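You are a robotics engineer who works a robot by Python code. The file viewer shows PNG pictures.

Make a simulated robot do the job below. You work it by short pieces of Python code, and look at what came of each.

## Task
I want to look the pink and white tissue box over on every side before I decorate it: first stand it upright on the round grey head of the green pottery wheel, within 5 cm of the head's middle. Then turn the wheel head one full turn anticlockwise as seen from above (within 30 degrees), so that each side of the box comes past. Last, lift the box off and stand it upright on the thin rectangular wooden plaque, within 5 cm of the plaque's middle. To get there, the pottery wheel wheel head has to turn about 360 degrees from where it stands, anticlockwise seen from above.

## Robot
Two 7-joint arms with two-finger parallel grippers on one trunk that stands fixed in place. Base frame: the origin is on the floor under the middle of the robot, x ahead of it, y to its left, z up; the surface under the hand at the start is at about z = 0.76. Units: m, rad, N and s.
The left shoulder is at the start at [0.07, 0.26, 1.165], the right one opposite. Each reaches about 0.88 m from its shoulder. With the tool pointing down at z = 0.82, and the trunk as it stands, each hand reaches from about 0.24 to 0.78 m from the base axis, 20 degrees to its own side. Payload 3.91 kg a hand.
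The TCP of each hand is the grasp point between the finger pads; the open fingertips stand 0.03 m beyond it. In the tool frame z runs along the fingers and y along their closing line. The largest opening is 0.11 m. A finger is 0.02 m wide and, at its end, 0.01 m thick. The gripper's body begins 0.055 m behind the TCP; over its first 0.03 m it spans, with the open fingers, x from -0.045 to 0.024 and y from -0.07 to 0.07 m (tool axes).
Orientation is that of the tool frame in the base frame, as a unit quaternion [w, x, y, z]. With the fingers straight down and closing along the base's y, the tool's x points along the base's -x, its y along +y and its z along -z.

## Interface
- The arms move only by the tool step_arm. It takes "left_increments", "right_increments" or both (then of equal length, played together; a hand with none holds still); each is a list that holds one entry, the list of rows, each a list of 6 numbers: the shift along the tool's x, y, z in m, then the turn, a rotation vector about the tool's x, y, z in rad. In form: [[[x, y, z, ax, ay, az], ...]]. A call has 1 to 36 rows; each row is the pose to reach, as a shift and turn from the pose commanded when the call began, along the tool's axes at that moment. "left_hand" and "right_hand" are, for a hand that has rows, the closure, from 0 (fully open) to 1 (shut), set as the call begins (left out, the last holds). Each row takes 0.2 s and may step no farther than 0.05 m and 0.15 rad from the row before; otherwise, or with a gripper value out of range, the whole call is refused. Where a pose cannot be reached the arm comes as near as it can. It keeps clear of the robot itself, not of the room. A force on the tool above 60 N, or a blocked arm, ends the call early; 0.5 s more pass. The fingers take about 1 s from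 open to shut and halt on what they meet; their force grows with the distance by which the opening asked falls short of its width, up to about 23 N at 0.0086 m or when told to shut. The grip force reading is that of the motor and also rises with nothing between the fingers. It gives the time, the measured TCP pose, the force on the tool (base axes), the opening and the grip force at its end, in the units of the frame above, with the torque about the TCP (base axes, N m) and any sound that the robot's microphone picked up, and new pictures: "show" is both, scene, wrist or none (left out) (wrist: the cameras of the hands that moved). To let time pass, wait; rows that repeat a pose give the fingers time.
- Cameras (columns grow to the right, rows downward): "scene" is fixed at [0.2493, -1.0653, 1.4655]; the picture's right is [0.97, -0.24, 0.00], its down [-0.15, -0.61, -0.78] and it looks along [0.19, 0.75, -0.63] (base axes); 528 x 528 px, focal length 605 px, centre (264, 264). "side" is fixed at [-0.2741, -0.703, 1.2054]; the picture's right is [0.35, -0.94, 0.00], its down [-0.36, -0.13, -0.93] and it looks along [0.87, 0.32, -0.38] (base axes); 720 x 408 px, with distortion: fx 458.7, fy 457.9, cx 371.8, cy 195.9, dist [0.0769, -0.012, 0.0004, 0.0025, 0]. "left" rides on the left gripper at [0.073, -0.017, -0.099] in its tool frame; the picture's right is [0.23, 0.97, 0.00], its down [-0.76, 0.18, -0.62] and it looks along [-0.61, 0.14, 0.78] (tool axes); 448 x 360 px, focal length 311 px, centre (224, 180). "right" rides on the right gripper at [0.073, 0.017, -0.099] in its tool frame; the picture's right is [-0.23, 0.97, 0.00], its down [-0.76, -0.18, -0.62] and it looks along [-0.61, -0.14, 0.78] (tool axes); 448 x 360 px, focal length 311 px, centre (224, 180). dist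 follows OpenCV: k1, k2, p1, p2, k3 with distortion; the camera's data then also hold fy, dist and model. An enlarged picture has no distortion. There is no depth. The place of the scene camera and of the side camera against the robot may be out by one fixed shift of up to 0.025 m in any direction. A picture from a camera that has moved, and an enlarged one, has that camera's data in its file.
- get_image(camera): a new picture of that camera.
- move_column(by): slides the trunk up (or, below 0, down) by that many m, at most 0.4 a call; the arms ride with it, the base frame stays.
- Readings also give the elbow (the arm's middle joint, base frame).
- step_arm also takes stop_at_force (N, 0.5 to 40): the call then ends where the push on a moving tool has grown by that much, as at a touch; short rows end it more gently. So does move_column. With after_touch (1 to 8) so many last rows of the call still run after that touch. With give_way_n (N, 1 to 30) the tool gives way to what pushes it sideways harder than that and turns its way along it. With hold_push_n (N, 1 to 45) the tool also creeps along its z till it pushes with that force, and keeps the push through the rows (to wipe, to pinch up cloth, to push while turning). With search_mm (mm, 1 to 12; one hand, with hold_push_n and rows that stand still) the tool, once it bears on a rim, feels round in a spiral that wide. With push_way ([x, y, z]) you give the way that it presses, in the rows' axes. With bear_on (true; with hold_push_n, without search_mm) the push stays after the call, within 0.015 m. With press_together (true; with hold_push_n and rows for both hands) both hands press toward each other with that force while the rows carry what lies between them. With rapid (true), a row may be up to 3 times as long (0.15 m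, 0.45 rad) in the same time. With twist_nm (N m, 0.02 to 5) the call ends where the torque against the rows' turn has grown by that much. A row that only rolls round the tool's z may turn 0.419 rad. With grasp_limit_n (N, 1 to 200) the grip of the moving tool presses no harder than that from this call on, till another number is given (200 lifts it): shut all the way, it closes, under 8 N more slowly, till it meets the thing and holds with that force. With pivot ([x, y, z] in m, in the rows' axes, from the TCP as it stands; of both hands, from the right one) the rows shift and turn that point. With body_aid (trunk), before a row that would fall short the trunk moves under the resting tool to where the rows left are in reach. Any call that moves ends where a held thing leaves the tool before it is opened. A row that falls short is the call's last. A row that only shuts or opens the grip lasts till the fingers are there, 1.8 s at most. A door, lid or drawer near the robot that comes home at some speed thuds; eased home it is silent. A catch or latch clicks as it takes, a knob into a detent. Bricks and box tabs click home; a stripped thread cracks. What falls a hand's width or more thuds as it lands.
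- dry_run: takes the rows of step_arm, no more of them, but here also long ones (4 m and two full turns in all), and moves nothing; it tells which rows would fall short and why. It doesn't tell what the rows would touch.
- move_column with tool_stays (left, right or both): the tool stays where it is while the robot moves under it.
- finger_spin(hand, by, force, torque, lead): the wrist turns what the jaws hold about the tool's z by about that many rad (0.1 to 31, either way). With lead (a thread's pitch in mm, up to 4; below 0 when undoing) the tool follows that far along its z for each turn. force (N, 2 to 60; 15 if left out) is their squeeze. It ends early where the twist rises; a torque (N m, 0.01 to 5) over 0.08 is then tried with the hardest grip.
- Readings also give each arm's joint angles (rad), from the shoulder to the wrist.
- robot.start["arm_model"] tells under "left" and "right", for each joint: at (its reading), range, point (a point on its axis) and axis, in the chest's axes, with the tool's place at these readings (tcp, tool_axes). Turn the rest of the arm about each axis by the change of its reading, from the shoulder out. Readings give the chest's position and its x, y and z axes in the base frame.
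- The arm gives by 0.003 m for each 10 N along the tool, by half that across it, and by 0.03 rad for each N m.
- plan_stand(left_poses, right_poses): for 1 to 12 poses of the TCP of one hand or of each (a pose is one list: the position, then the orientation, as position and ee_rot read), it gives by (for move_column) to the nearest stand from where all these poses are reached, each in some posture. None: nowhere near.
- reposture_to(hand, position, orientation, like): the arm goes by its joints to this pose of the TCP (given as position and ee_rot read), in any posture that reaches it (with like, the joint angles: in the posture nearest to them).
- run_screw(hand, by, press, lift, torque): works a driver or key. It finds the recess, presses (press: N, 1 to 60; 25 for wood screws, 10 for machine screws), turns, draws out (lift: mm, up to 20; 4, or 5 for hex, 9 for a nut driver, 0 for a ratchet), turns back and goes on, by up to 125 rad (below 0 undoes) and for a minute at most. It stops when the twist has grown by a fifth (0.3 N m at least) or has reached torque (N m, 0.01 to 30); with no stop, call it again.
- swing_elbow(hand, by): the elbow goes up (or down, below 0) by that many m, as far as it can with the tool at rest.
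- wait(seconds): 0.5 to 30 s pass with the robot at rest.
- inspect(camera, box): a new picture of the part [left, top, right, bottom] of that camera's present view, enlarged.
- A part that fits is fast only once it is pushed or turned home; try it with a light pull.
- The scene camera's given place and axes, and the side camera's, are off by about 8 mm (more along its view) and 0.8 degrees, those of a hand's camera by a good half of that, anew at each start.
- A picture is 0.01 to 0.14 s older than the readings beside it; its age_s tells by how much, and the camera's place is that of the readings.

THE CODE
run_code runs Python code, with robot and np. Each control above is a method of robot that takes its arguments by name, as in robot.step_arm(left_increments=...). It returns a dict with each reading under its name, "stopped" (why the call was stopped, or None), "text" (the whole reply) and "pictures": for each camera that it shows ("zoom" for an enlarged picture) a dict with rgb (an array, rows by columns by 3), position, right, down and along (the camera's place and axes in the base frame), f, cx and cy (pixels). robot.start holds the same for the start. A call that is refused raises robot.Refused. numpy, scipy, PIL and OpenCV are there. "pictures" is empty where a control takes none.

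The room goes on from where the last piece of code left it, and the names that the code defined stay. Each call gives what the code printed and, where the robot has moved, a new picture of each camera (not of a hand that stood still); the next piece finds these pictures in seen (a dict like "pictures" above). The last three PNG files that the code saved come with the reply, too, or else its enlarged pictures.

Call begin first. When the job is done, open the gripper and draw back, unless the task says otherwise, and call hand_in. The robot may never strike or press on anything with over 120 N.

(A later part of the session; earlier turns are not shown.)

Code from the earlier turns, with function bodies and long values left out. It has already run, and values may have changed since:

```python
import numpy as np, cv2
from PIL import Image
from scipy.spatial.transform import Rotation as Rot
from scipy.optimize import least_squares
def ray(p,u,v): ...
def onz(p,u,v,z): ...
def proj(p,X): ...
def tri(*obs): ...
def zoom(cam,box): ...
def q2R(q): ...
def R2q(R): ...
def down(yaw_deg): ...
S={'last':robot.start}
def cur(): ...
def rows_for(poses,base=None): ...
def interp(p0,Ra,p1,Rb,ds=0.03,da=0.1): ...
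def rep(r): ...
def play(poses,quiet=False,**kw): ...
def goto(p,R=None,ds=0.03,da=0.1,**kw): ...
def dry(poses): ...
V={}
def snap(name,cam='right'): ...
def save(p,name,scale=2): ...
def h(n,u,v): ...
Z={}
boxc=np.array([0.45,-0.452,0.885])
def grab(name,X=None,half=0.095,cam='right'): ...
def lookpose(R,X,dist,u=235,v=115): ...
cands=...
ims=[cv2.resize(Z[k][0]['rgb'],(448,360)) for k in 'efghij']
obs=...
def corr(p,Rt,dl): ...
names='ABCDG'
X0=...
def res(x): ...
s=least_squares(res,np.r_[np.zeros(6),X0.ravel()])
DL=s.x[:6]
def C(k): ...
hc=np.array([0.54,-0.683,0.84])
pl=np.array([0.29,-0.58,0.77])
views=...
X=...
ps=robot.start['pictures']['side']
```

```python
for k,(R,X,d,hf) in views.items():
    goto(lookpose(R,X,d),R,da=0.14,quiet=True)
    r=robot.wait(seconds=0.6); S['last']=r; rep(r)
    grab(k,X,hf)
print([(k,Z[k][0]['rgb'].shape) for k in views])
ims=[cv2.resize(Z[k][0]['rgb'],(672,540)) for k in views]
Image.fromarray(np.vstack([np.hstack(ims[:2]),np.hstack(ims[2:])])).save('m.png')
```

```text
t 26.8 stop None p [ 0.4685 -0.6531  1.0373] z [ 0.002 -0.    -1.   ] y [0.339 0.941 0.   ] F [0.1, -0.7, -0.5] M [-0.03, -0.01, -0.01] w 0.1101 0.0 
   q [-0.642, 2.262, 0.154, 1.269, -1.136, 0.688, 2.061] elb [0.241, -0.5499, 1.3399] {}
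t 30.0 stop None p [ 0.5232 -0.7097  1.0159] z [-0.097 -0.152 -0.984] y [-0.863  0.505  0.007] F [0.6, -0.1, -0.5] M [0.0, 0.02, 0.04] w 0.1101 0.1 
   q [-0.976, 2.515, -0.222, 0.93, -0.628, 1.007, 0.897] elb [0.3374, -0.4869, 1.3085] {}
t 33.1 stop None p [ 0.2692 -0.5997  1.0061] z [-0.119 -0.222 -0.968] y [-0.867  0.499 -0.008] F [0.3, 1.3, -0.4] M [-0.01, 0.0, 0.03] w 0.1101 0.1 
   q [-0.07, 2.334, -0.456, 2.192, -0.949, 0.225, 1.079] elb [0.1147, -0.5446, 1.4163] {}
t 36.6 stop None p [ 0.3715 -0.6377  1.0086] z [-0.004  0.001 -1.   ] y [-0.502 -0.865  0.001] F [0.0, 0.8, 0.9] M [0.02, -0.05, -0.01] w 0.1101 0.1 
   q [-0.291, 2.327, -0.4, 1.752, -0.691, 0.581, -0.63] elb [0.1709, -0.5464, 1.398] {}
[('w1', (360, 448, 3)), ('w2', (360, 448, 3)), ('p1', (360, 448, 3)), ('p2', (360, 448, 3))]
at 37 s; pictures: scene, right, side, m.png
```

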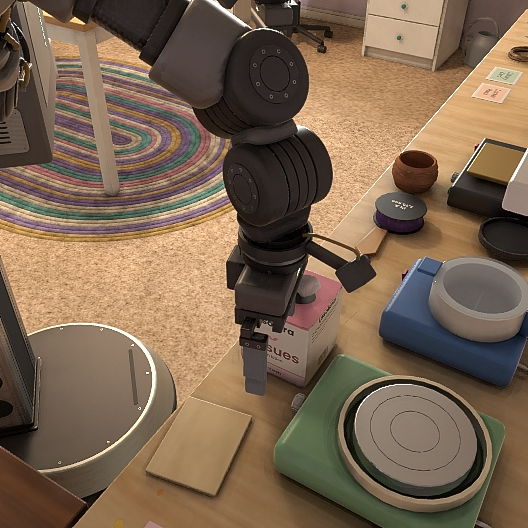

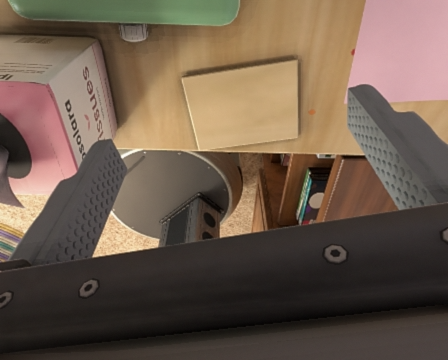

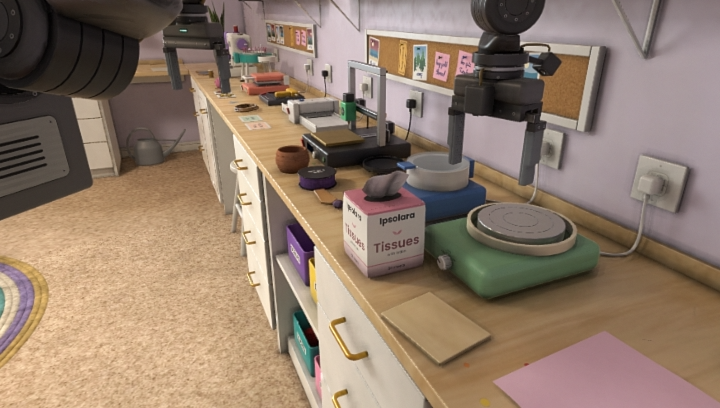

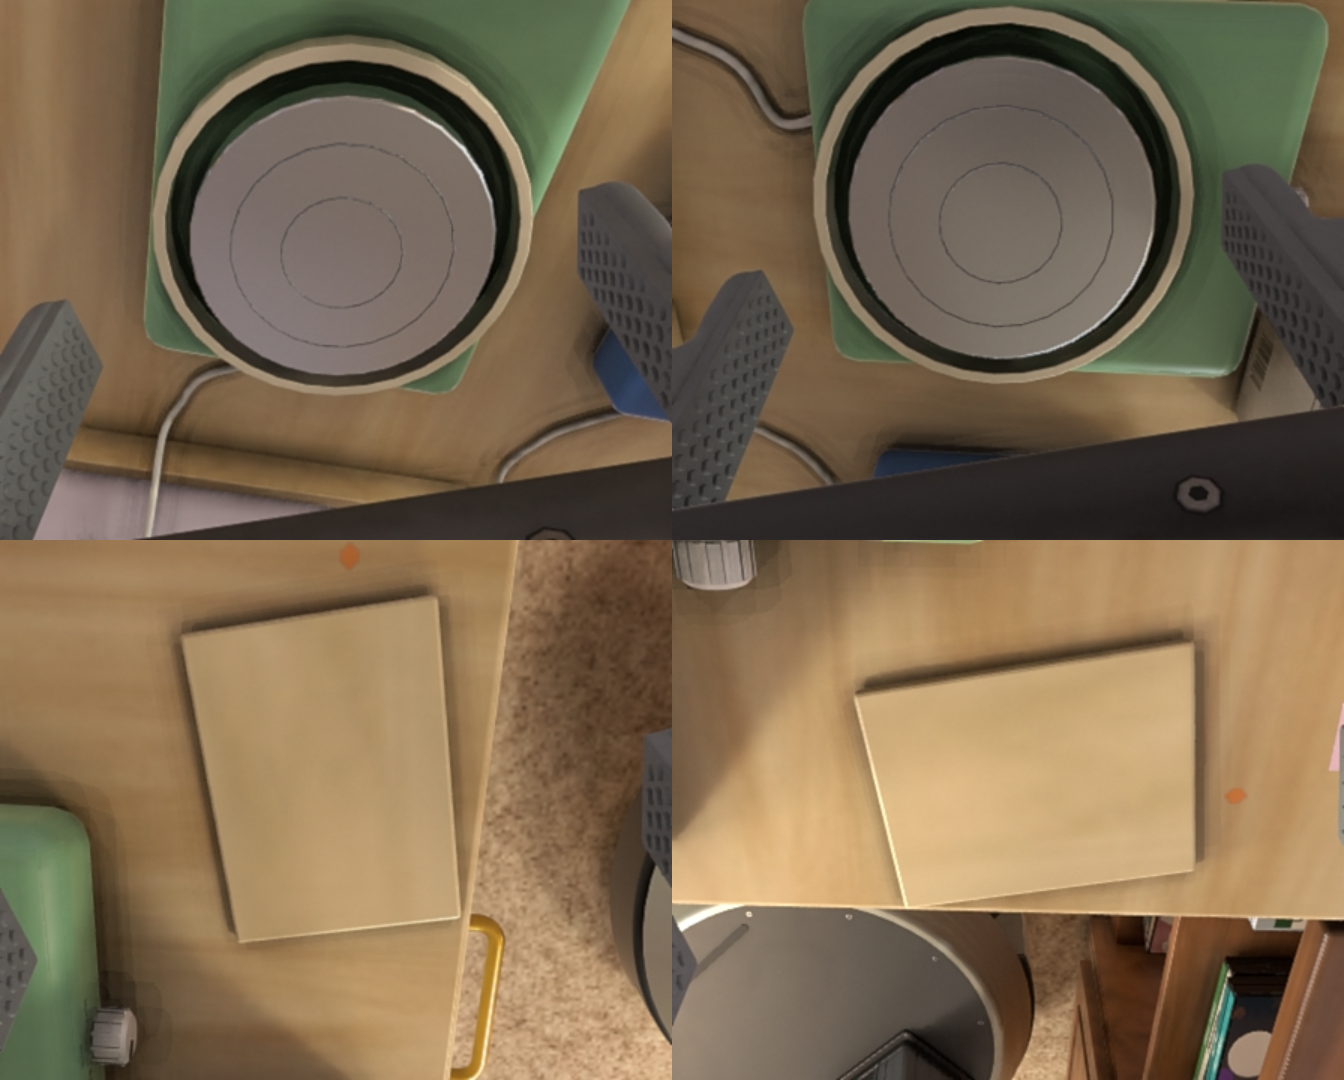

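```python
def o(k,u,v):
    i=list(views).index(k); return (C(k),(u-672*(i%2))/1.5,(v-540*(i//2))/1.5)
PC=[tri(o('p1',182,635),o('p2',1193,642)),tri(o('p1',438,597),o('p2',1194,870)),tri(o('p1',460,917),o('p2',906,907)),tri(o('p1',239,942),o('p2',856,695))]
for c in PC: print(c)
P=np.array([c[0] for c in PC]); plc=P.mean(0); print('plaque',plc,[np.linalg.norm(P[i]-P[(i+1)%4]).round(4) for i in range(4)],np.degrees(np.arctan2(*(P[3]-P[0]+P[2]-P[1])[[1,0]])))
print('spot',tri(o('p1',349,556),o('p2',1235,796)))
pts={0:[('w1',281,251),('w1',403,251),('w1',342,197),('w1',342,308),('w2',939,222),('w2',1062,222),('w2',1000,162),('w2',1000,283)],
1:[('w1',230,247),('w1',454,247),('w1',343,143),('w1',342,347),('w2',889,216),('w2',1113,216),('w2',1000,105),('w2',1000,326)],
2:[('w1',190,240),('w1',495,232),('w1',345,96),('w1',342,374),('w2',849,208),('w2',1155,208),('w2',1003,56),('w2',1000,358)]}
def rs(x):
    return [np.linalg.norm(onz(*o(*a),x[2])[:2]-x[:2])-x[3+i] for i in pts for a in pts[i]]
s=least_squares(rs,[0.54,-0.68,0.84,0.03,0.055,0.075]);print(s.x.round(4),np.round(s.fun,4))
HC=s.x[:3].copy(); HR=s.x[5]
pr=[('w1',153,225),('w1',533,215),('w1',345,44),('w1',340,395),('w2',814,200),('w2',1194,195),('w2',1003,7),('w2',1003,383)]
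s=least_squares(lambda x:[np.linalg.norm(onz(*o(*a),x[2])[:2]-x[:2])-x[3] for a in pr],[0.54,-0.68,0.83,0.1]);print('ring',s.x.round(4),np.round(s.fun,4))
```

```text
(array([ 0.2931, -0.6706,  0.7637]), [0.0001, 0.0001])
(array([ 0.2121, -0.6148,  0.7638]), [0.0002, 0.0002])
(array([ 0.2844, -0.5097,  0.7639]), [0.0001, 0.0001])
(array([ 0.3649, -0.5652,  0.7649]), [0.0002, 0.0002])
plaque [ 0.288625 -0.590075  0.764075] [np.float64(0.0984), np.float64(0.1276), np.float64(0.0978), np.float64(0.1275)] 55.60599669936062
spot (array([ 0.2275, -0.6473,  0.7601]), [0.0003, 0.0003])
[ 0.5456 -0.6858  0.8359  0.0301  0.0548  0.0743] [ 0.0003 -0.0005  0.      0.0001  0.0001 -0.0003 -0.0004  0.0006  0.0005
 -0.0003  0.0002  0.0001 -0.0001 -0.0005 -0.0003  0.0005  0.0004 -0.0002
  0.0004 -0.0009 -0.     -0.0001 -0.0001  0.0005]
ring [ 0.5453 -0.6853  0.8314  0.093 ] [ 0.0003 -0.0004  0.0001 -0.0002  0.0001 -0.0001 -0.0003  0.0004]
at 37 s; pictures: none, as the robot has not moved
```

```python
BC=X[:4].mean(0) if X.shape==(5,3) else np.array([0.4523,-0.4530,0.8833]); print(BC)
def settle(p,R,n=3,tol=0.0004):
    for i in range(n):
        p0,Ra=cur()
        e=np.linalg.norm(p0-p); a=(Ra.inv()*R).magnitude()
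        if e<tol and a<0.003: break
        play([(p,R)]*3,quiet=True)
    rep(S['last'])
RG=down(134.9)
goto([BC[0],BC[1],1.0],RG,right_hand=0.0)
goto([BC[0],BC[1],0.925],RG,ds=0.012)
settle(np.array([BC[0],BC[1],0.921]),RG)
snap('hv'); save(V['hv'],'hv.png')
z1=zoom('side',[335,150,435,225]); z2=zoom('scene',[235,220,355,340])
Image.fromarray(z1['rgb']).save('z1.png');Image.fromarray(z2['rgb']).save('z2.png')
```

```text
[ 0.4523 -0.453   0.8833]
t 38.5 stop None p [ 0.4508 -0.453   0.9996] z [ 0.001  0.002 -1.   ] y [-0.707 -0.707 -0.002] F [0.1, 0.0, -0.3] M [-0.03, -0.04, -0.01] w 0.1101 0.1 
   q [-0.574, 2.365, 0.271, 1.974, -0.895, 0.419, 0.11] elb [0.2451, -0.5215, 1.3783] {}
t 40.5 stop None p [ 0.453  -0.4527  0.9244] z [-0.    -0.006 -1.   ] y [-0.706 -0.708  0.005] F [-0.3, -0.8, -0.9] M [0.0, -0.02, 0.02] w 0.1101 0.0 
   q [-0.766, 2.344, 0.278, 1.965, -0.799, 0.262, 0.127] elb [0.2804, -0.5238, 1.3369] {}
t 42.5 stop None p [ 0.4506 -0.4527  0.9204] z [ 0.002 -0.001 -1.   ] y [-0.707 -0.707 -0.001] F [0.1, 0.4, 0.1] M [0.0, 0.05, 0.02] w 0.1101 0.0 
   q [-0.77, 2.335, 0.276, 1.969, -0.792, 0.257, 0.126] elb [0.2795, -0.5288, 1.3373] {}
at 43 s; pictures: scene, right, side, hv.png, z1.png, z2.png
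```

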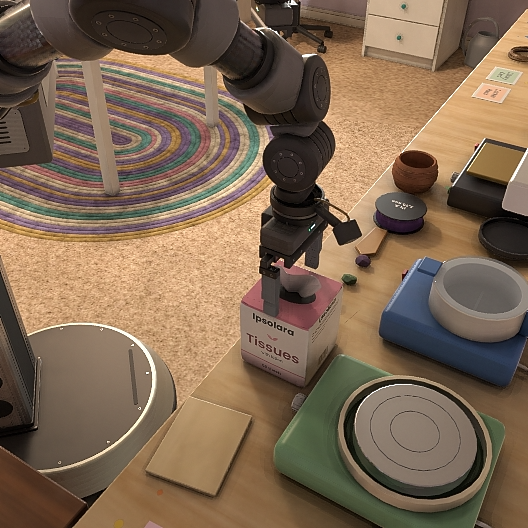

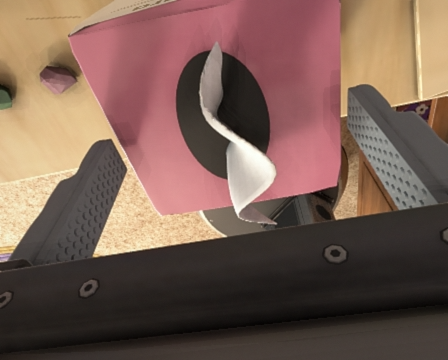

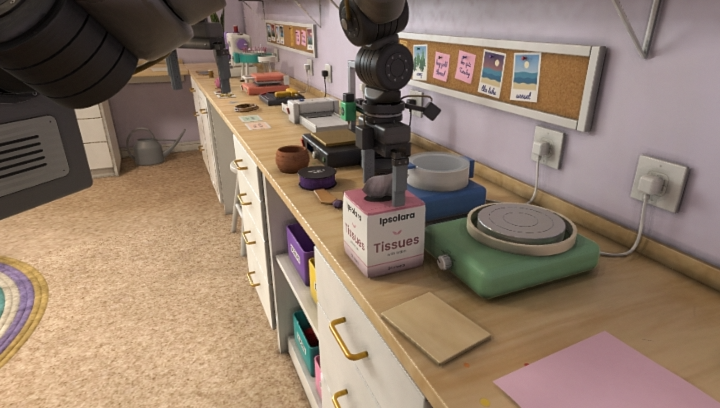

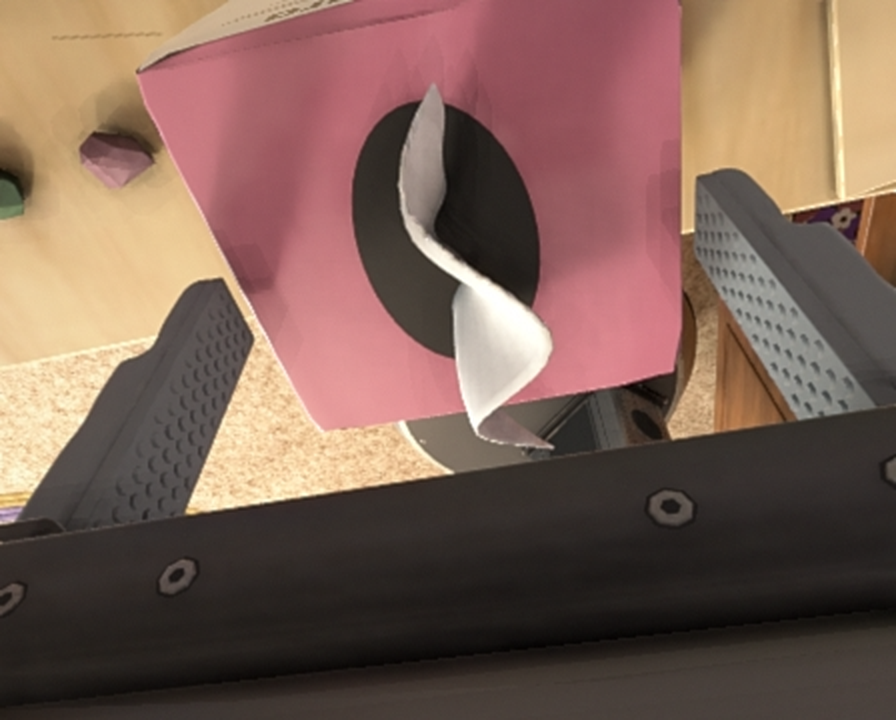

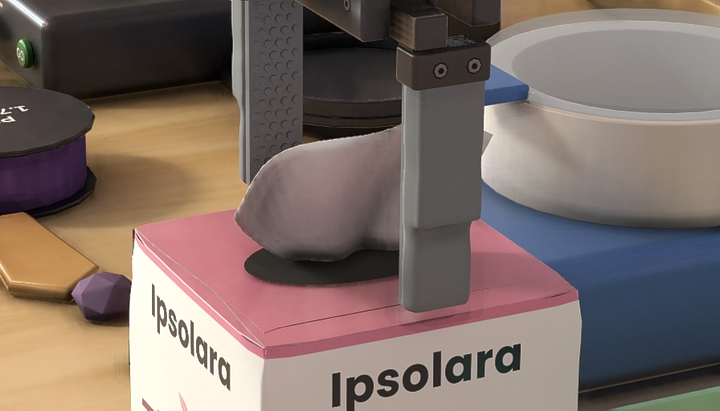

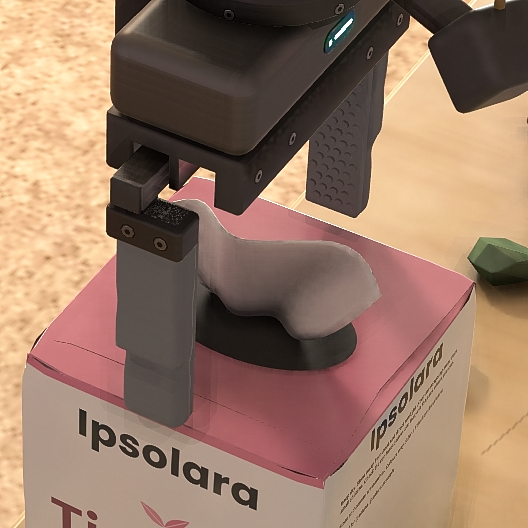

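```python
def gapview():
    p,R=cur()
    za=corr(zoom('right',[80,115,160,179]),R,DL); zb=corr(zoom('right',[305,70,385,134]),R,DL)
    Image.fromarray(np.hstack([za['rgb'],zb['rgb']])).resize((1344,540),Image.LANCZOS).save('gap.png')
    return za,zb
za,zb=gapview()
p,R=cur()
def totool(X): 
    p,R=cur(); return R.inv().apply(X-p)
hv=corr(V['hv'],R,DL)
for uv in [(219,278),(254,338),(697,178),(696,252)]:
    o_,d_=ray(hv,uv[0]/2,uv[1]/2); ot=totool(o_); dt=R.inv().apply(d_)
    print('finger',(ot+dt*(0.03-ot[2])/dt[2]).round(4))
for uv in [(137,72),(230,262),(250,305),(323,431),(681,20),(681,180),(681,250),(676,372)]:
    print('box',totool(onz(hv,uv[0]/2,uv[1]/2,0.8833)).round(4))
```

```text
finger [ 0.0109 -0.0572  0.03  ]
finger [-0.0078 -0.0565  0.03  ]
finger [0.0107 0.0543 0.03  ]
finger [-0.0077  0.0544  0.03  ]
box [ 0.0562 -0.0555  0.0372]
box [ 0.011  -0.0564  0.0372]
box [-0.0021 -0.0569  0.0371]
box [-0.0504 -0.0545  0.037 ]
box [0.0409 0.0529 0.0371]
box [0.0076 0.053  0.0371]
box [-0.0108  0.053   0.037 ]
box [-0.0505  0.0518  0.037 ]
at 43 s; pictures: gap.png
```

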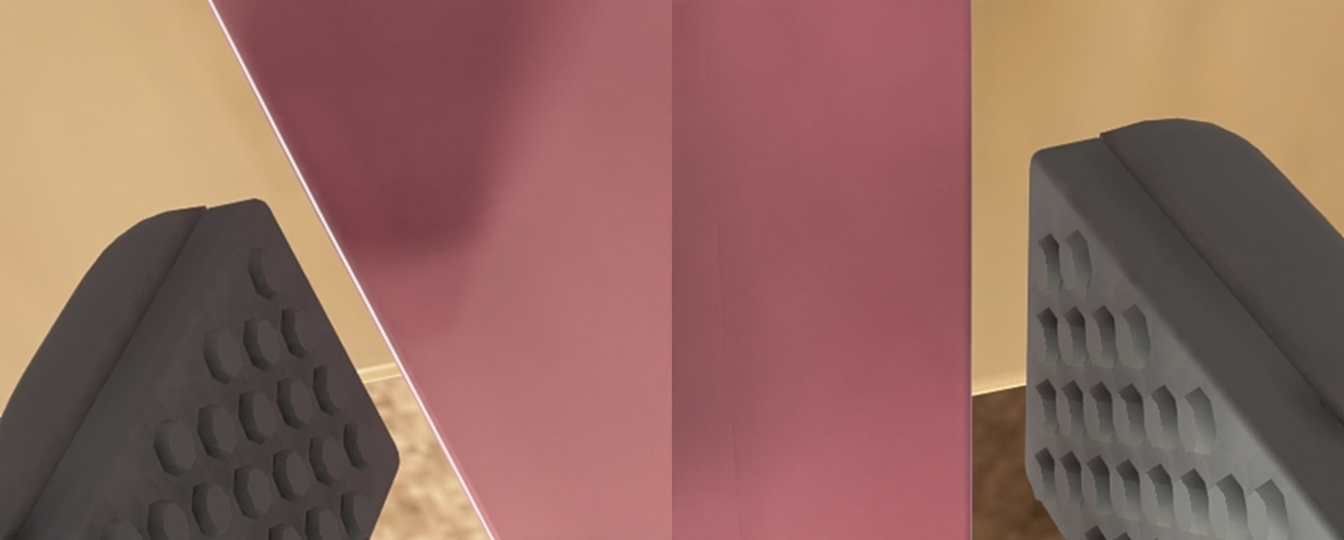

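```python
def rel(d,rv=(0,0,0),n=3,hold=1,**kw):
    rows=[list(map(float,np.r_[np.array(d)*i/n,np.array(rv)*i/n])) for i in range(1,n+1)]
    rows+= [rows[-1]]*hold
    r=robot.step_arm(right_increments=[rows],**kw); S['last']=r; rep(r)
    p,R=cur(); print('   box centre in tool',R.inv().apply(BC-p).round(4),' at tip: y',(R.inv().apply(BC-p))[1].round(4))
    return r
rel([0.001,-0.0005,0.004],stop_at_force=3)
za,zb=gapview()
```

```text
t 43.5 stop None p [ 0.4528 -0.4519  0.9162] z [ 0.002 -0.001 -1.   ] y [-0.707 -0.707 -0.001] F [-0.1, 0.1, 0.0] M [0.02, -0.01, -0.02] w 0.1101 0.0 
   q [-0.784, 2.335, 0.279, 1.963, -0.785, 0.25, 0.126] elb [0.2793, -0.5277, 1.337] {}
   box centre in tool [0.0004 0.0012 0.0329]  at tip: y 0.0012
at 44 s; pictures: scene, right, side, gap.png
```

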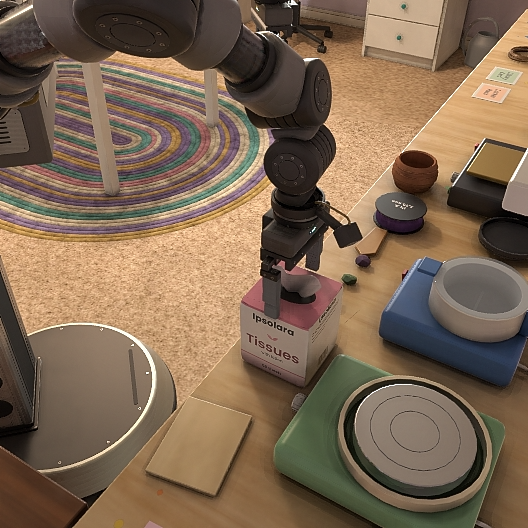

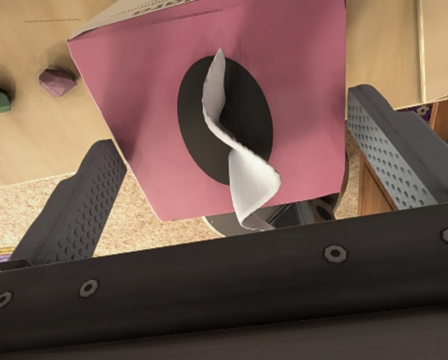

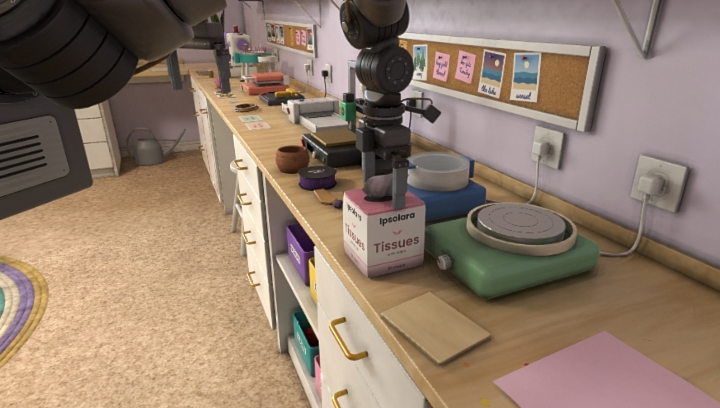

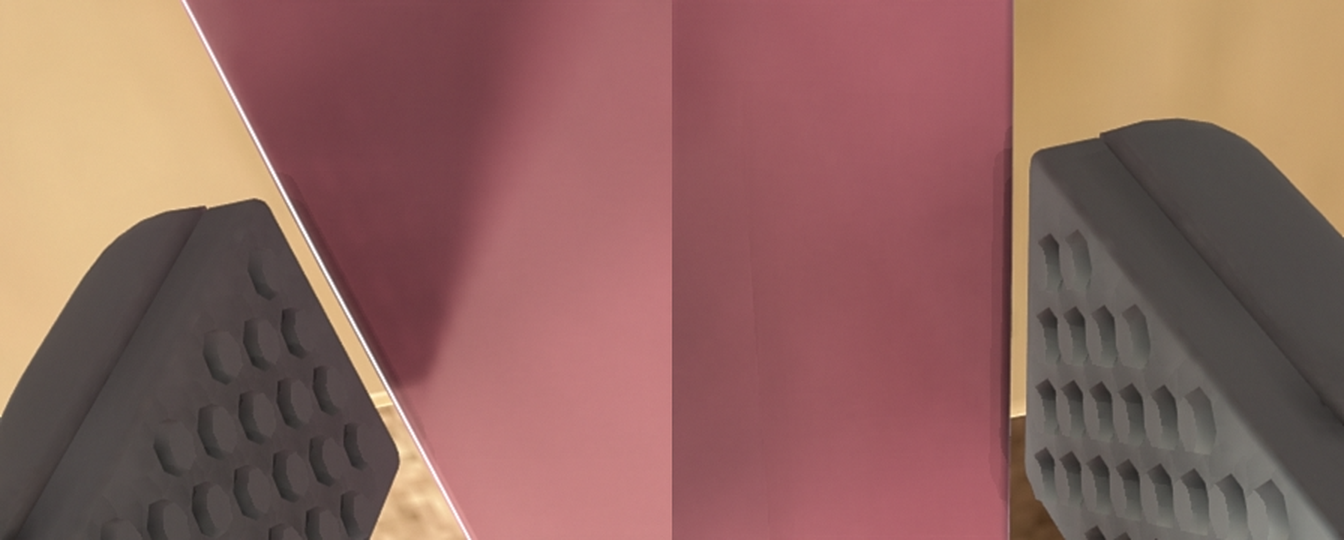

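```python
z1=zoom('side',[380,190,420,220]); Image.fromarray(z1['rgb']).save('z1.png')
rel([0,0.0,0.004],n=6,stop_at_force=2.5)
za,zb=gapview()
z1=zoom('side',[380,190,420,220]); Image.fromarray(z1['rgb']).save('z2.png')
```

```text
t 45.3 stop stopped in row 6 (right hand): the force on the tool changed by as much as was asked; the commanded pose now lies on the row's line, as far along as the tool got p [ 0.4532 -0.4529  0.9157] z [ 0.002 -0.001 -1.   ] y [-0.707 -0.707 -0.001] F [-0.6, 0.9, 1.5] M [-0.01, 0.0, -0.04] w 0.1101 0.1 
   q [-0.791, 2.337, 0.279, 1.96, -0.782, 0.248, 0.126] elb [0.2822, -0.5258, 1.3323] {}
   box centre in tool [-0.0006  0.0007  0.0324]  at tip: y 0.0007
at 45 s; pictures: scene, side, z1.png, gap.png, z2.png
```

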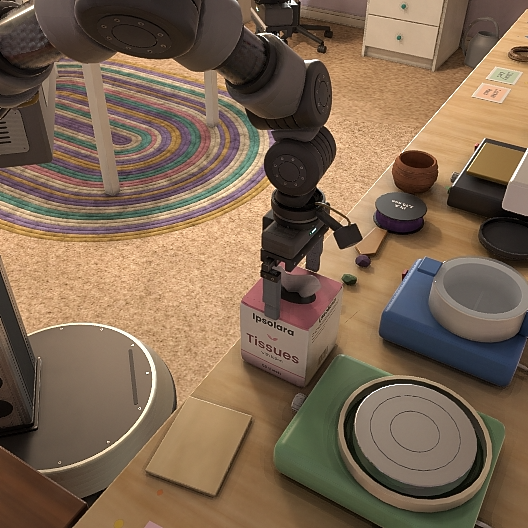

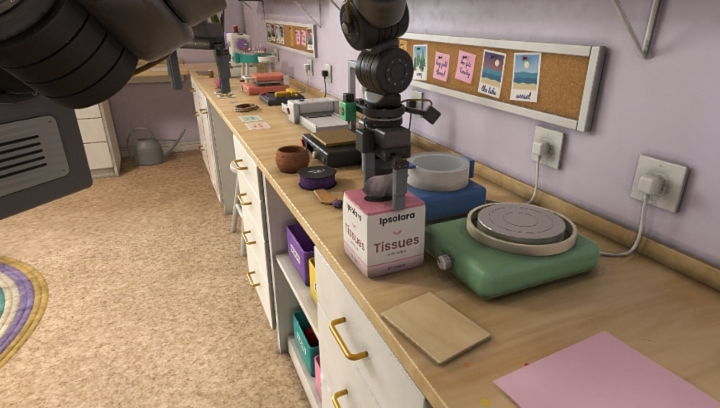

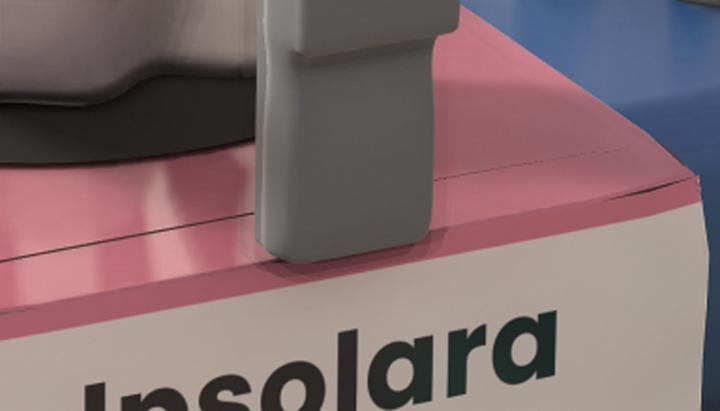

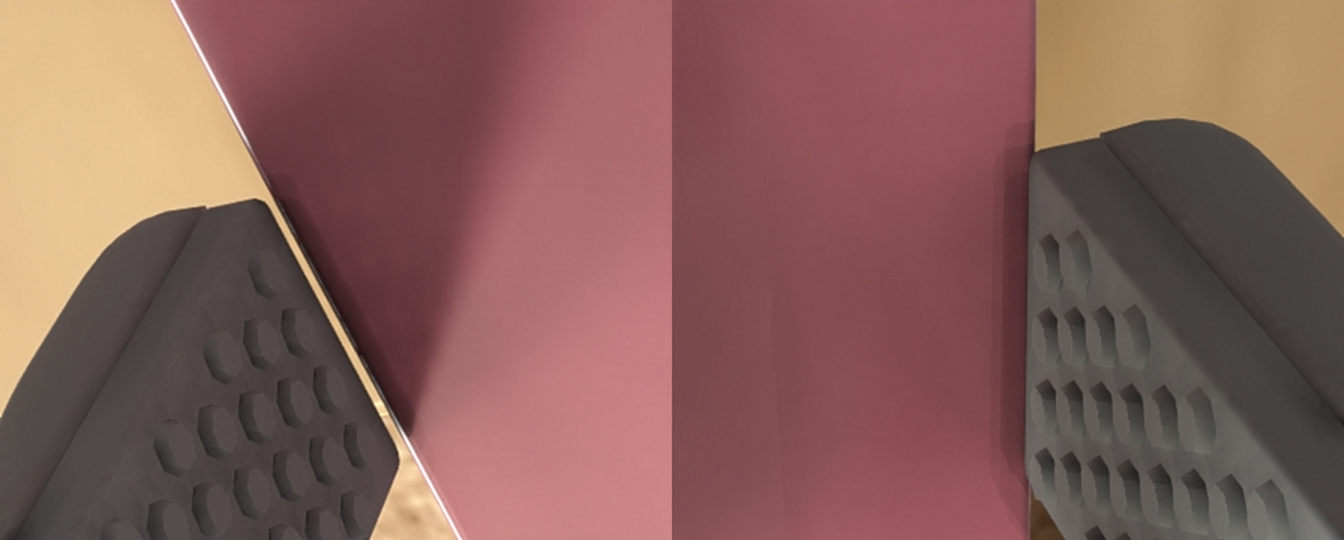

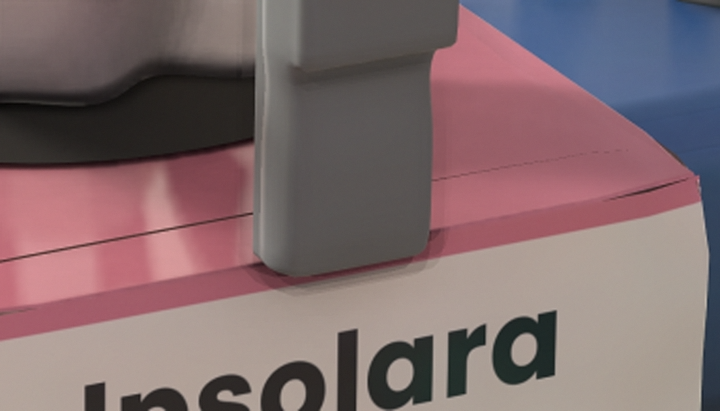

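```python
r=robot.wait(seconds=2); S['last']=r; rep(r); print(r['text'])
# edge profile in views e and i (near straight down)
def edgepts(p,a,b,n=15,w=0.005):
    img=p['rgb'].astype(np.float32); pink=(img[...,0]-img[...,1])/(img[...,0]+1)-0.5*(img[...,1]-img[...,2]).clip(0)/(img[...,0]+1)
    from scipy.ndimage import map_coordinates
    a=np.array(a);b=np.array(b);t=(b-a)/np.linalg.norm(b-a);nn=np.array([t[1],-t[0],0]); 
    if nn@((a+b)/2-BC)<0: nn=-nn
    out=[]
    for f in np.linspace(0.06,0.94,n):
        ss=np.linspace(-w,w,101);Q=a+(b-a)*f+ss[:,None]*nn;uv=proj(p,Q)
        val=map_coordinates(pink,[uv[:,1],uv[:,0]],order=1);g=-np.gradient(np.convolve(val,np.ones(7)/7,'same'));g[:6]=0;g[-6:]=0
        out.append((Q[np.argmax(g)]-BC)@nn)
    return np.array(out)
zt=0.8855
cs=[np.r_[BC[:2]+0.076*np.array([np.cos(a),np.sin(a)]),zt] for a in np.radians([180-.1,270-.1,-.1,90-.1])]
for k in 'ei':
    E=[edgepts(C(k),cs[i],cs[(i+1)%4]) for i in range(4)]
    print(k,'across AB-CD (current)',((E[0]+E[2][::-1])*1000).round(1))
    print(k,'across BC-DA (other)  ',((E[1]+E[3][::-1])*1000).round(1))
```

```text
t 47.3 stop None p [ 0.4532 -0.4529  0.9157] z [ 0.002 -0.001 -1.   ] y [-0.707 -0.707 -0.001] F [-1.0, 0.1, 0.5] M [-0.02, 0.01, 0.02] w 0.1101 0.0 
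   q [-0.791, 2.337, 0.279, 1.96, -0.782, 0.248, 0.126] elb [0.2822, -0.5258, 1.3323] {}
time: 47.3
left_position: [0.5262, -0.0275, 1.0652]
left_ee_rot: [0.0, 0.0, 1.0, 0.0]
left_force: [0.0, 0.5, 0.6]
left_mean force: [0.04, -0.07, 0.06]
left_moment: [0.04, 0.0, 0.0]
left_gripper_width: 0.11
left_gripper_force: 0.2
left_joint angles: [2.306, -0.188, -2.246, 1.447, -0.81, 0.81, -3.009]
left_elbow: [0.353, 0.1669, 1.3986]
right_position: [0.4532, -0.4529, 0.9157]
right_ee_rot: [0.0, 0.924, -0.383, 0.001]
right_force: [-1.0, 0.1, 0.5]
right_mean force: [-0.12, 0.03, 1.05]
right_moment: [-0.02, 0.01, 0.02]
right_gripper_width: 0.1101
right_gripper_force: 0.0
right_joint angles: [-0.791, 2.337, 0.279, 1.96, -0.782, 0.248, 0.126]
right_elbow: [0.2822, -0.5258, 1.3323]
trunk travel left (down, up): [-0.675, 0.265]
chest position: [0.0001, -0.0002, 1.1654]
chest axes: [[1.0, 0.0, -0.0001], [0.0, 1.0, 0.0002], [0.0001, -0.0002, 1.0]]
e across AB-CD (current) [108.1 109.7 109.9 109.9 110.  110.6 110.8 111.1 111.1 110.8 110.6 111.2
 111.3 111.1 109.7]
e across BC-DA (other)   [108.5 110.9 111.5 111.4 111.8 108.3 111.  111.7 111.2 110.5 110.3 110.1
 109.8 109.6 108.8]
i across AB-CD (current) [108.1 109.6 110.3 110.4 110.7 110.6 110.7 111.  111.  111.  110.8 110.6
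 110.7 111.  108.8]
i across BC-DA (other)   [109.  110.7 111.2 111.3 111.5 111.3 111.2 110.9 110.7 110.4 110.2 110.3
 109.9 109.1 108.5]
at 47 s; pictures: scene, side
```

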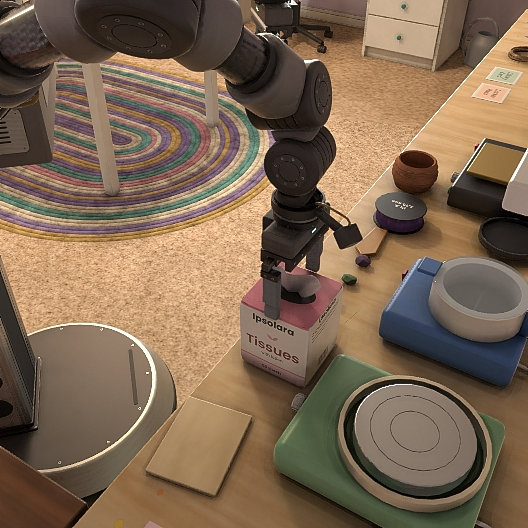

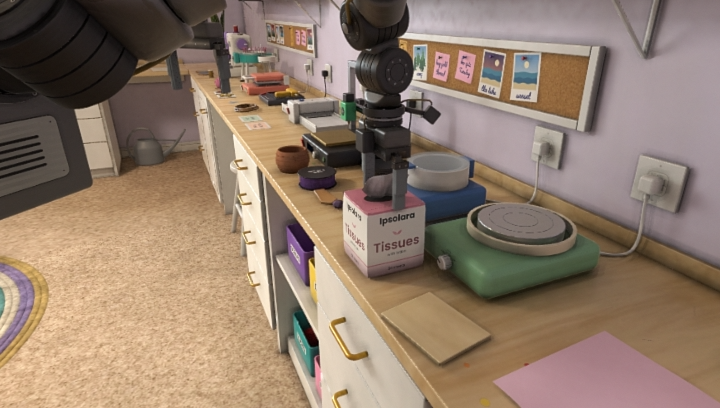

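```python
rel([0,0.0003,-0.0005],n=1,hold=1)
za,zb=gapview(); Image.open('gap.png').save('gap0.png')
r=rel([0,0.0,0.005],n=10,stop_at_force=5)
r=robot.wait(seconds=1); S['last']=r; print(r['right_mean force'])
za,zb=gapview()
z1=zoom('side',[380,190,420,220]); Image.fromarray(z1['rgb']).save('z2.png')
```

```text
t 47.7 stop None p [ 0.4526 -0.4519  0.9156] z [ 0.002 -0.001 -1.   ] y [-0.707 -0.707 -0.001] F [-0.2, 0.0, 0.1] M [0.0, -0.03, -0.05] w 0.1101 0.1 
   q [-0.787, 2.335, 0.279, 1.963, -0.784, 0.246, 0.126] elb [0.2814, -0.5284, 1.3344] {}
   box centre in tool [0.0005 0.001  0.0323]  at tip: y 0.001
t 49.6 stop stopped in row 7 (right hand): the force on the tool changed by as much as was asked; the commanded pose now lies on the row's line, as far along as the tool got p [ 0.4514 -0.4525  0.9145] z [ 0.002 -0.001 -1.   ] y [-0.707 -0.707 -0.001] F [-0.2, -0.1, 1.1] M [0.0, 0.0, 0.01] w 0.1101 0.0 
   q [-0.791, 2.335, 0.279, 1.963, -0.782, 0.244, 0.126] elb [0.283, -0.5282, 1.3322] {}
   box centre in tool [ 0.0009 -0.0003  0.0312]  at tip: y -0.0003
[-0.22, -0.22, 2.3]
at 51 s; pictures: scene, side, gap0.png, gap.png, z2.png
```

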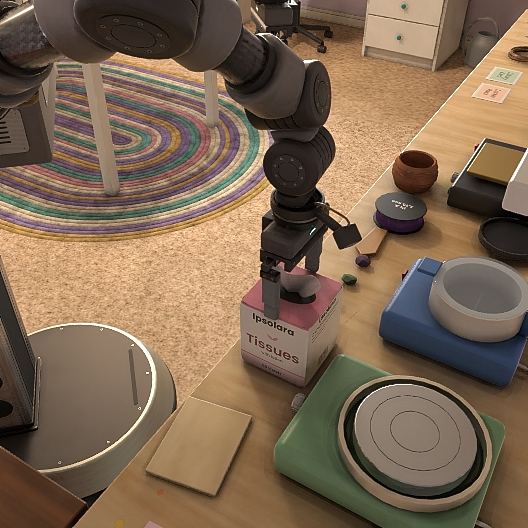

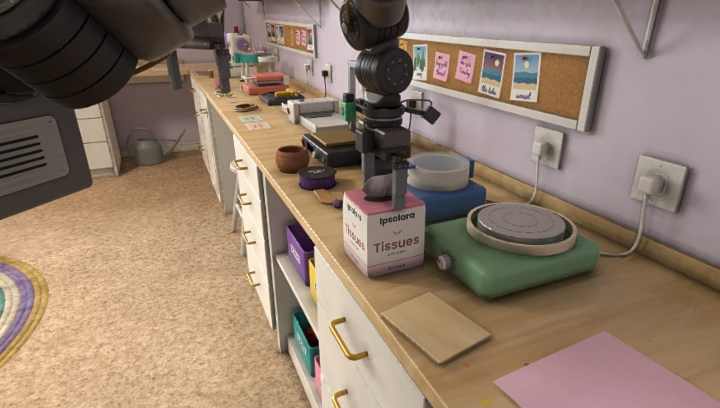

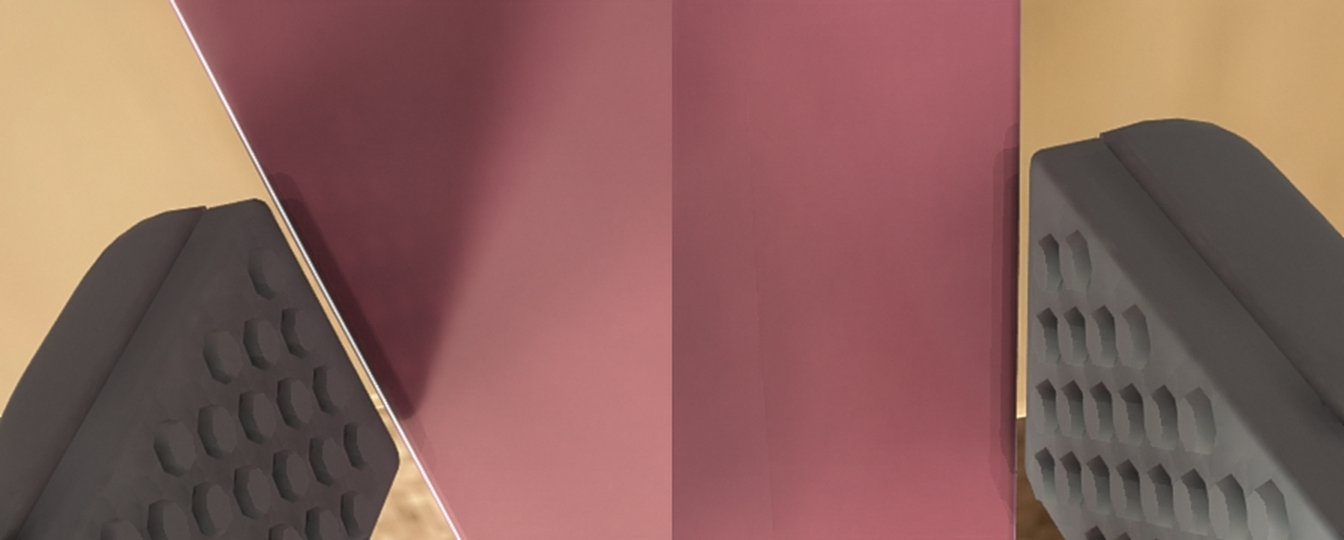

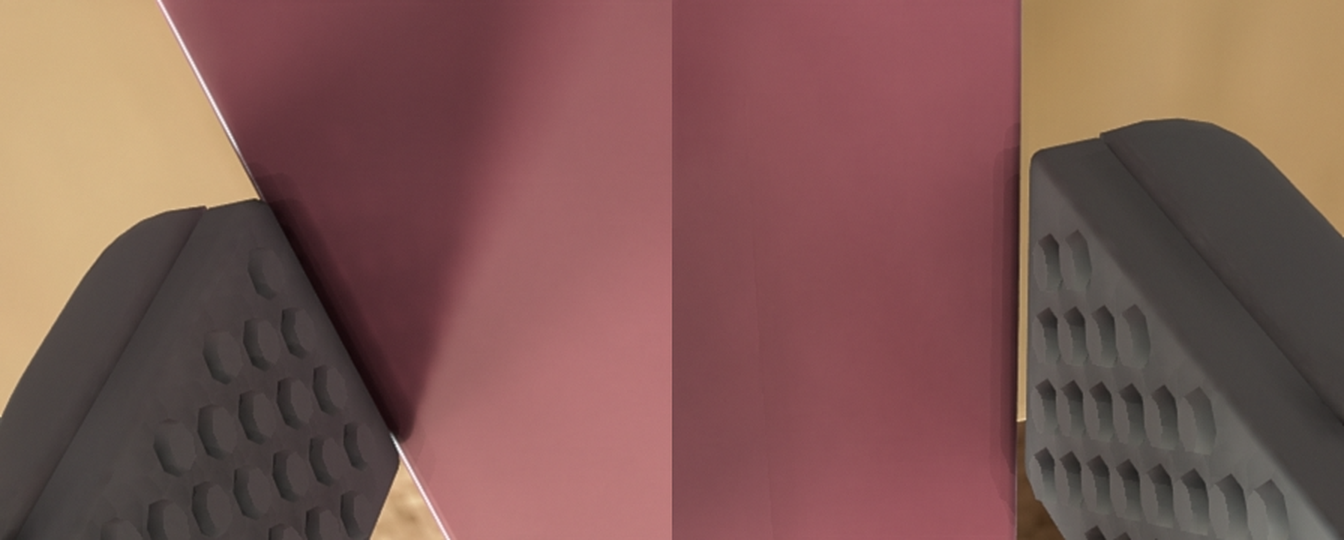

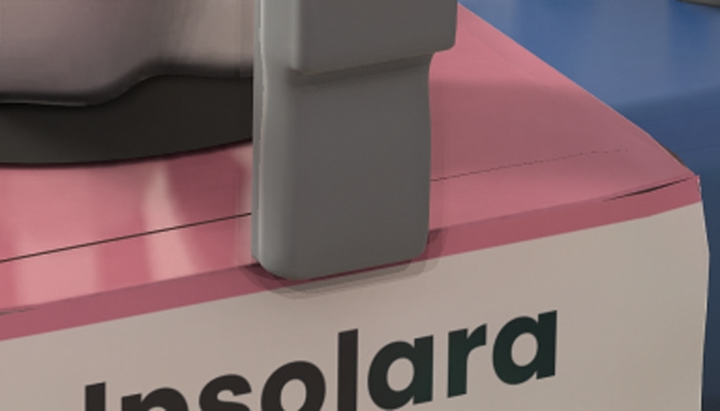

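```python
def avg(n=10):
    F=[];M=[]
    for i in range(n):
        r=robot.wait(seconds=0.5); F.append(r['right_mean force']); M.append(r['right_moment'])
    S['last']=r; p,R=cur()
    F=np.mean(F,0);Mm=np.mean(M,0)
    print('F',F.round(2),'Ftool',R.inv().apply(F).round(2),'Mtool',R.inv().apply(Mm).round(3),'+-',(np.std(M,0)/np.sqrt(n)).round(3),'w',r['right_gripper_width'])
    return R.inv().apply(F),R.inv().apply(Mm)
avg(12)
rel([0,0,-0.004],n=2)
avg(12)
```

```text
F [-0.32  0.03  2.56] Ftool [-0.24  0.2  -2.56] Mtool [-0.008  0.005 -0.008] +- [0.006 0.006 0.006] w 0.1101
t 57.5 stop None p [ 0.4523 -0.4532  0.919 ] z [ 0.002 -0.001 -1.   ] y [-0.707 -0.707 -0.001] F [0.4, -0.2, 0.5] M [0.02, 0.02, -0.02] w 0.1101 0.1 
   q [-0.78, 2.335, 0.278, 1.963, -0.787, 0.253, 0.124] elb [0.281, -0.5253, 1.335] {}
   box centre in tool [-0.0002 -0.0001  0.0357]  at tip: y -0.0001
F [-0.08 -0.04 -0.03] Ftool [-0.03  0.09  0.03] Mtool [-0.005 -0.    -0.004] +- [0.005 0.006 0.007] w 0.1101
at 64 s; pictures: scene, right, side
```

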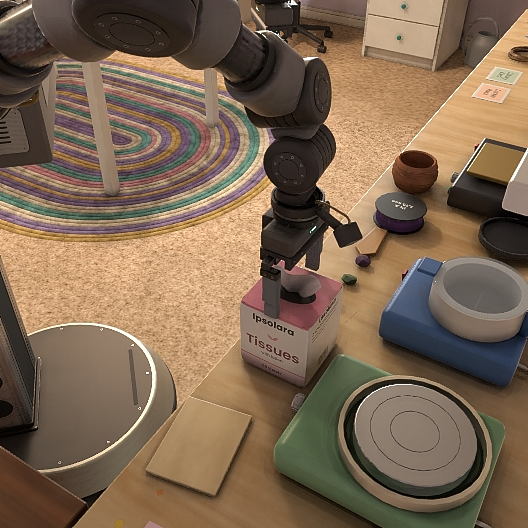

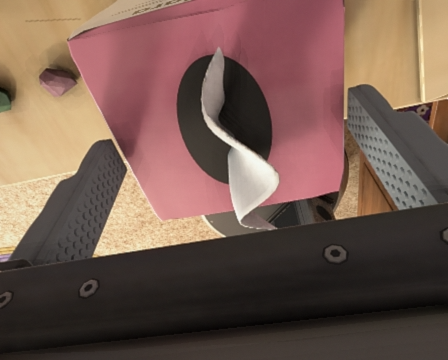

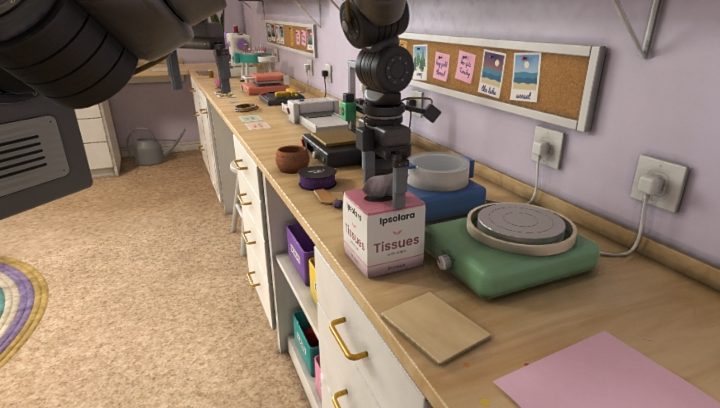

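```python
def probe(dy,depth=0.008,f=4,dx=0):
    r=robot.step_arm(right_increments=[[[dx,dy,0,0,0,0]]*3]); S['last']=r
    rows=[[0,0,depth*i/12,0,0,0] for i in range(1,13)]
    r=robot.step_arm(right_increments=[rows],stop_at_force=f); S['last']=r
    p,R=cur(); print('probe stop',bool(r['stopped']),'p',p,'box in tool',R.inv().apply(BC-p).round(4))
    F,M=avg(5); print('   lever y',round(M[0]/F[2],3),'lever x',round(-M[1]/F[2],3))
    za,zb=gapview(); im=np.array(Image.open('gap.png').resize((896,360)))
    r=robot.step_arm(right_increments=[[[0,0,-0.004,0,0,0]]*3]); S['last']=r
    return im
ims=[probe(0.001),probe(0.001)]
Image.fromarray(np.vstack(ims)).save('gap.png')
```

```text
probe stop True p [ 0.4521 -0.4529  0.9145] box in tool [ 0.0002 -0.      0.0312]
F [-0.4   0.02  0.66] Ftool [-0.3   0.27 -0.66] Mtool [ 0.003  0.008 -0.   ] +- [0.012 0.009 0.005] w 0.1101
   lever y -0.004 lever x 0.013
probe stop True p [ 0.4509 -0.4542  0.9151] box in tool [ 0.0001 -0.0018  0.0318]
F [-0.06  0.13  0.97] Ftool [-0.13 -0.05 -0.97] Mtool [0.042 0.006 0.006] +- [0.023 0.028 0.007] w 0.1101
   lever y -0.044 lever x 0.006
at 76 s; pictures: scene, side, gap.png
```

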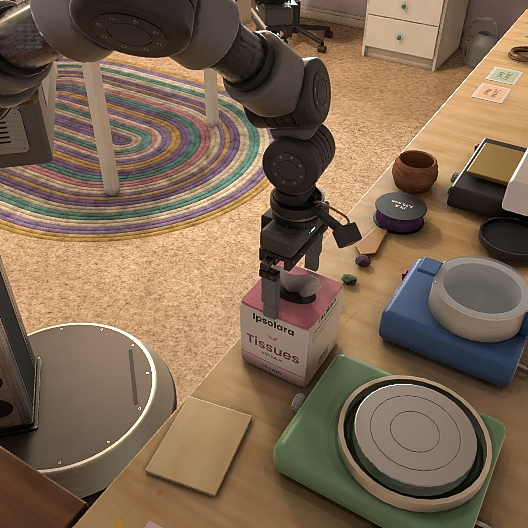

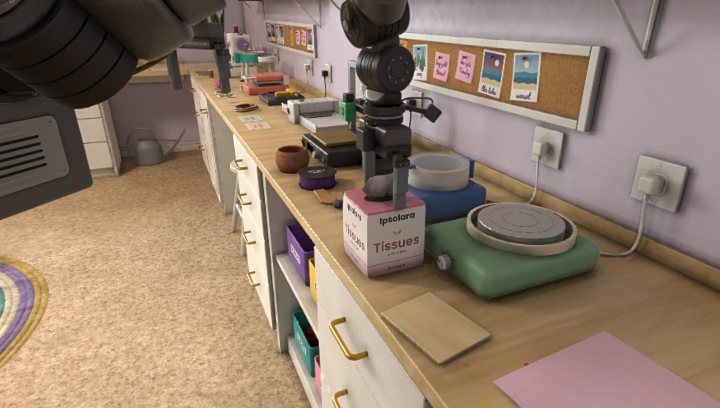

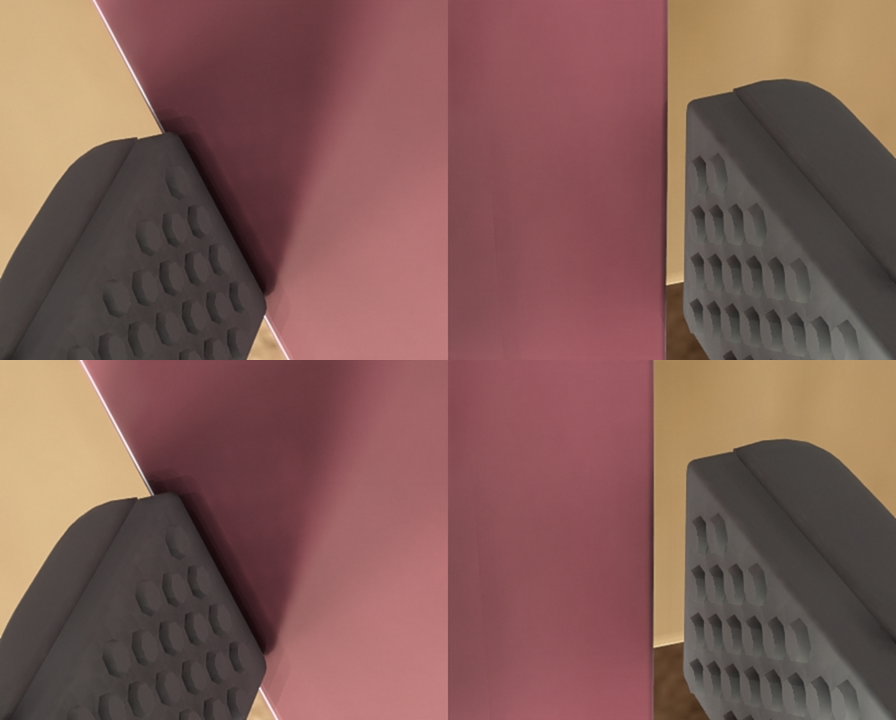

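```python
ims=[]
rel([0,0,-0.004],n=1)
rel([0.055,-0.0025,0.0],n=3)
rel([0,0,0.004],n=1)
ims.append(probe(0.0,f=6))
Image.fromarray(np.vstack(ims)).save('gap.png')
```

```text
t 76.5 stop None p [ 0.4505 -0.4545  0.9217] z [-0.002  0.001 -1.   ] y [-0.707 -0.707  0.001] F [0.6, -0.3, -0.1] M [-0.01, -0.01, -0.01] w 0.1101 0.2 
   q [-0.764, 2.332, 0.272, 1.967, -0.792, 0.26, 0.12] elb [0.2754, -0.5264, 1.3342] {}
   box centre in tool [ 0.0003 -0.0024  0.0384]  at tip: y -0.0024
t 77.7 stop None p [ 0.4914 -0.4912  0.9224] z [-0.002  0.001 -1.   ] y [-0.707 -0.707  0.001] F [0.7, 0.2, 0.3] M [0.04, -0.01, -0.01] w 0.1101 0.0 
   q [-0.834, 2.363, 0.26, 1.742, -0.77, 0.384, -0.007] elb [0.2928, -0.521, 1.3271] {}
   box centre in tool [-0.0546  0.0006  0.0392]  at tip: y 0.0006
t 78.2 stop None p [ 0.4928 -0.4915  0.9184] z [-0.002  0.001 -1.   ] y [-0.707 -0.707  0.001] F [0.8, -0.2, -0.3] M [0.03, 0.01, 0.0] w 0.1101 0.1 
   q [-0.843, 2.361, 0.26, 1.74, -0.764, 0.377, -0.007] elb [0.2973, -0.5207, 1.3215] {}
   box centre in tool [-0.0558  0.0014  0.0352]  at tip: y 0.0014
probe stop True p [ 0.4909 -0.4908  0.9145] box in tool [-0.054   0.0006  0.0313]
F [-0.14  0.1   1.71] Ftool [-0.18  0.03 -1.71] Mtool [ 0.007 -0.01  -0.016] +- [0.009 0.01  0.005] w 0.1101
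   lever y -0.004 lever x -0.006
at 85 s; pictures: scene, right, side, gap.png
```

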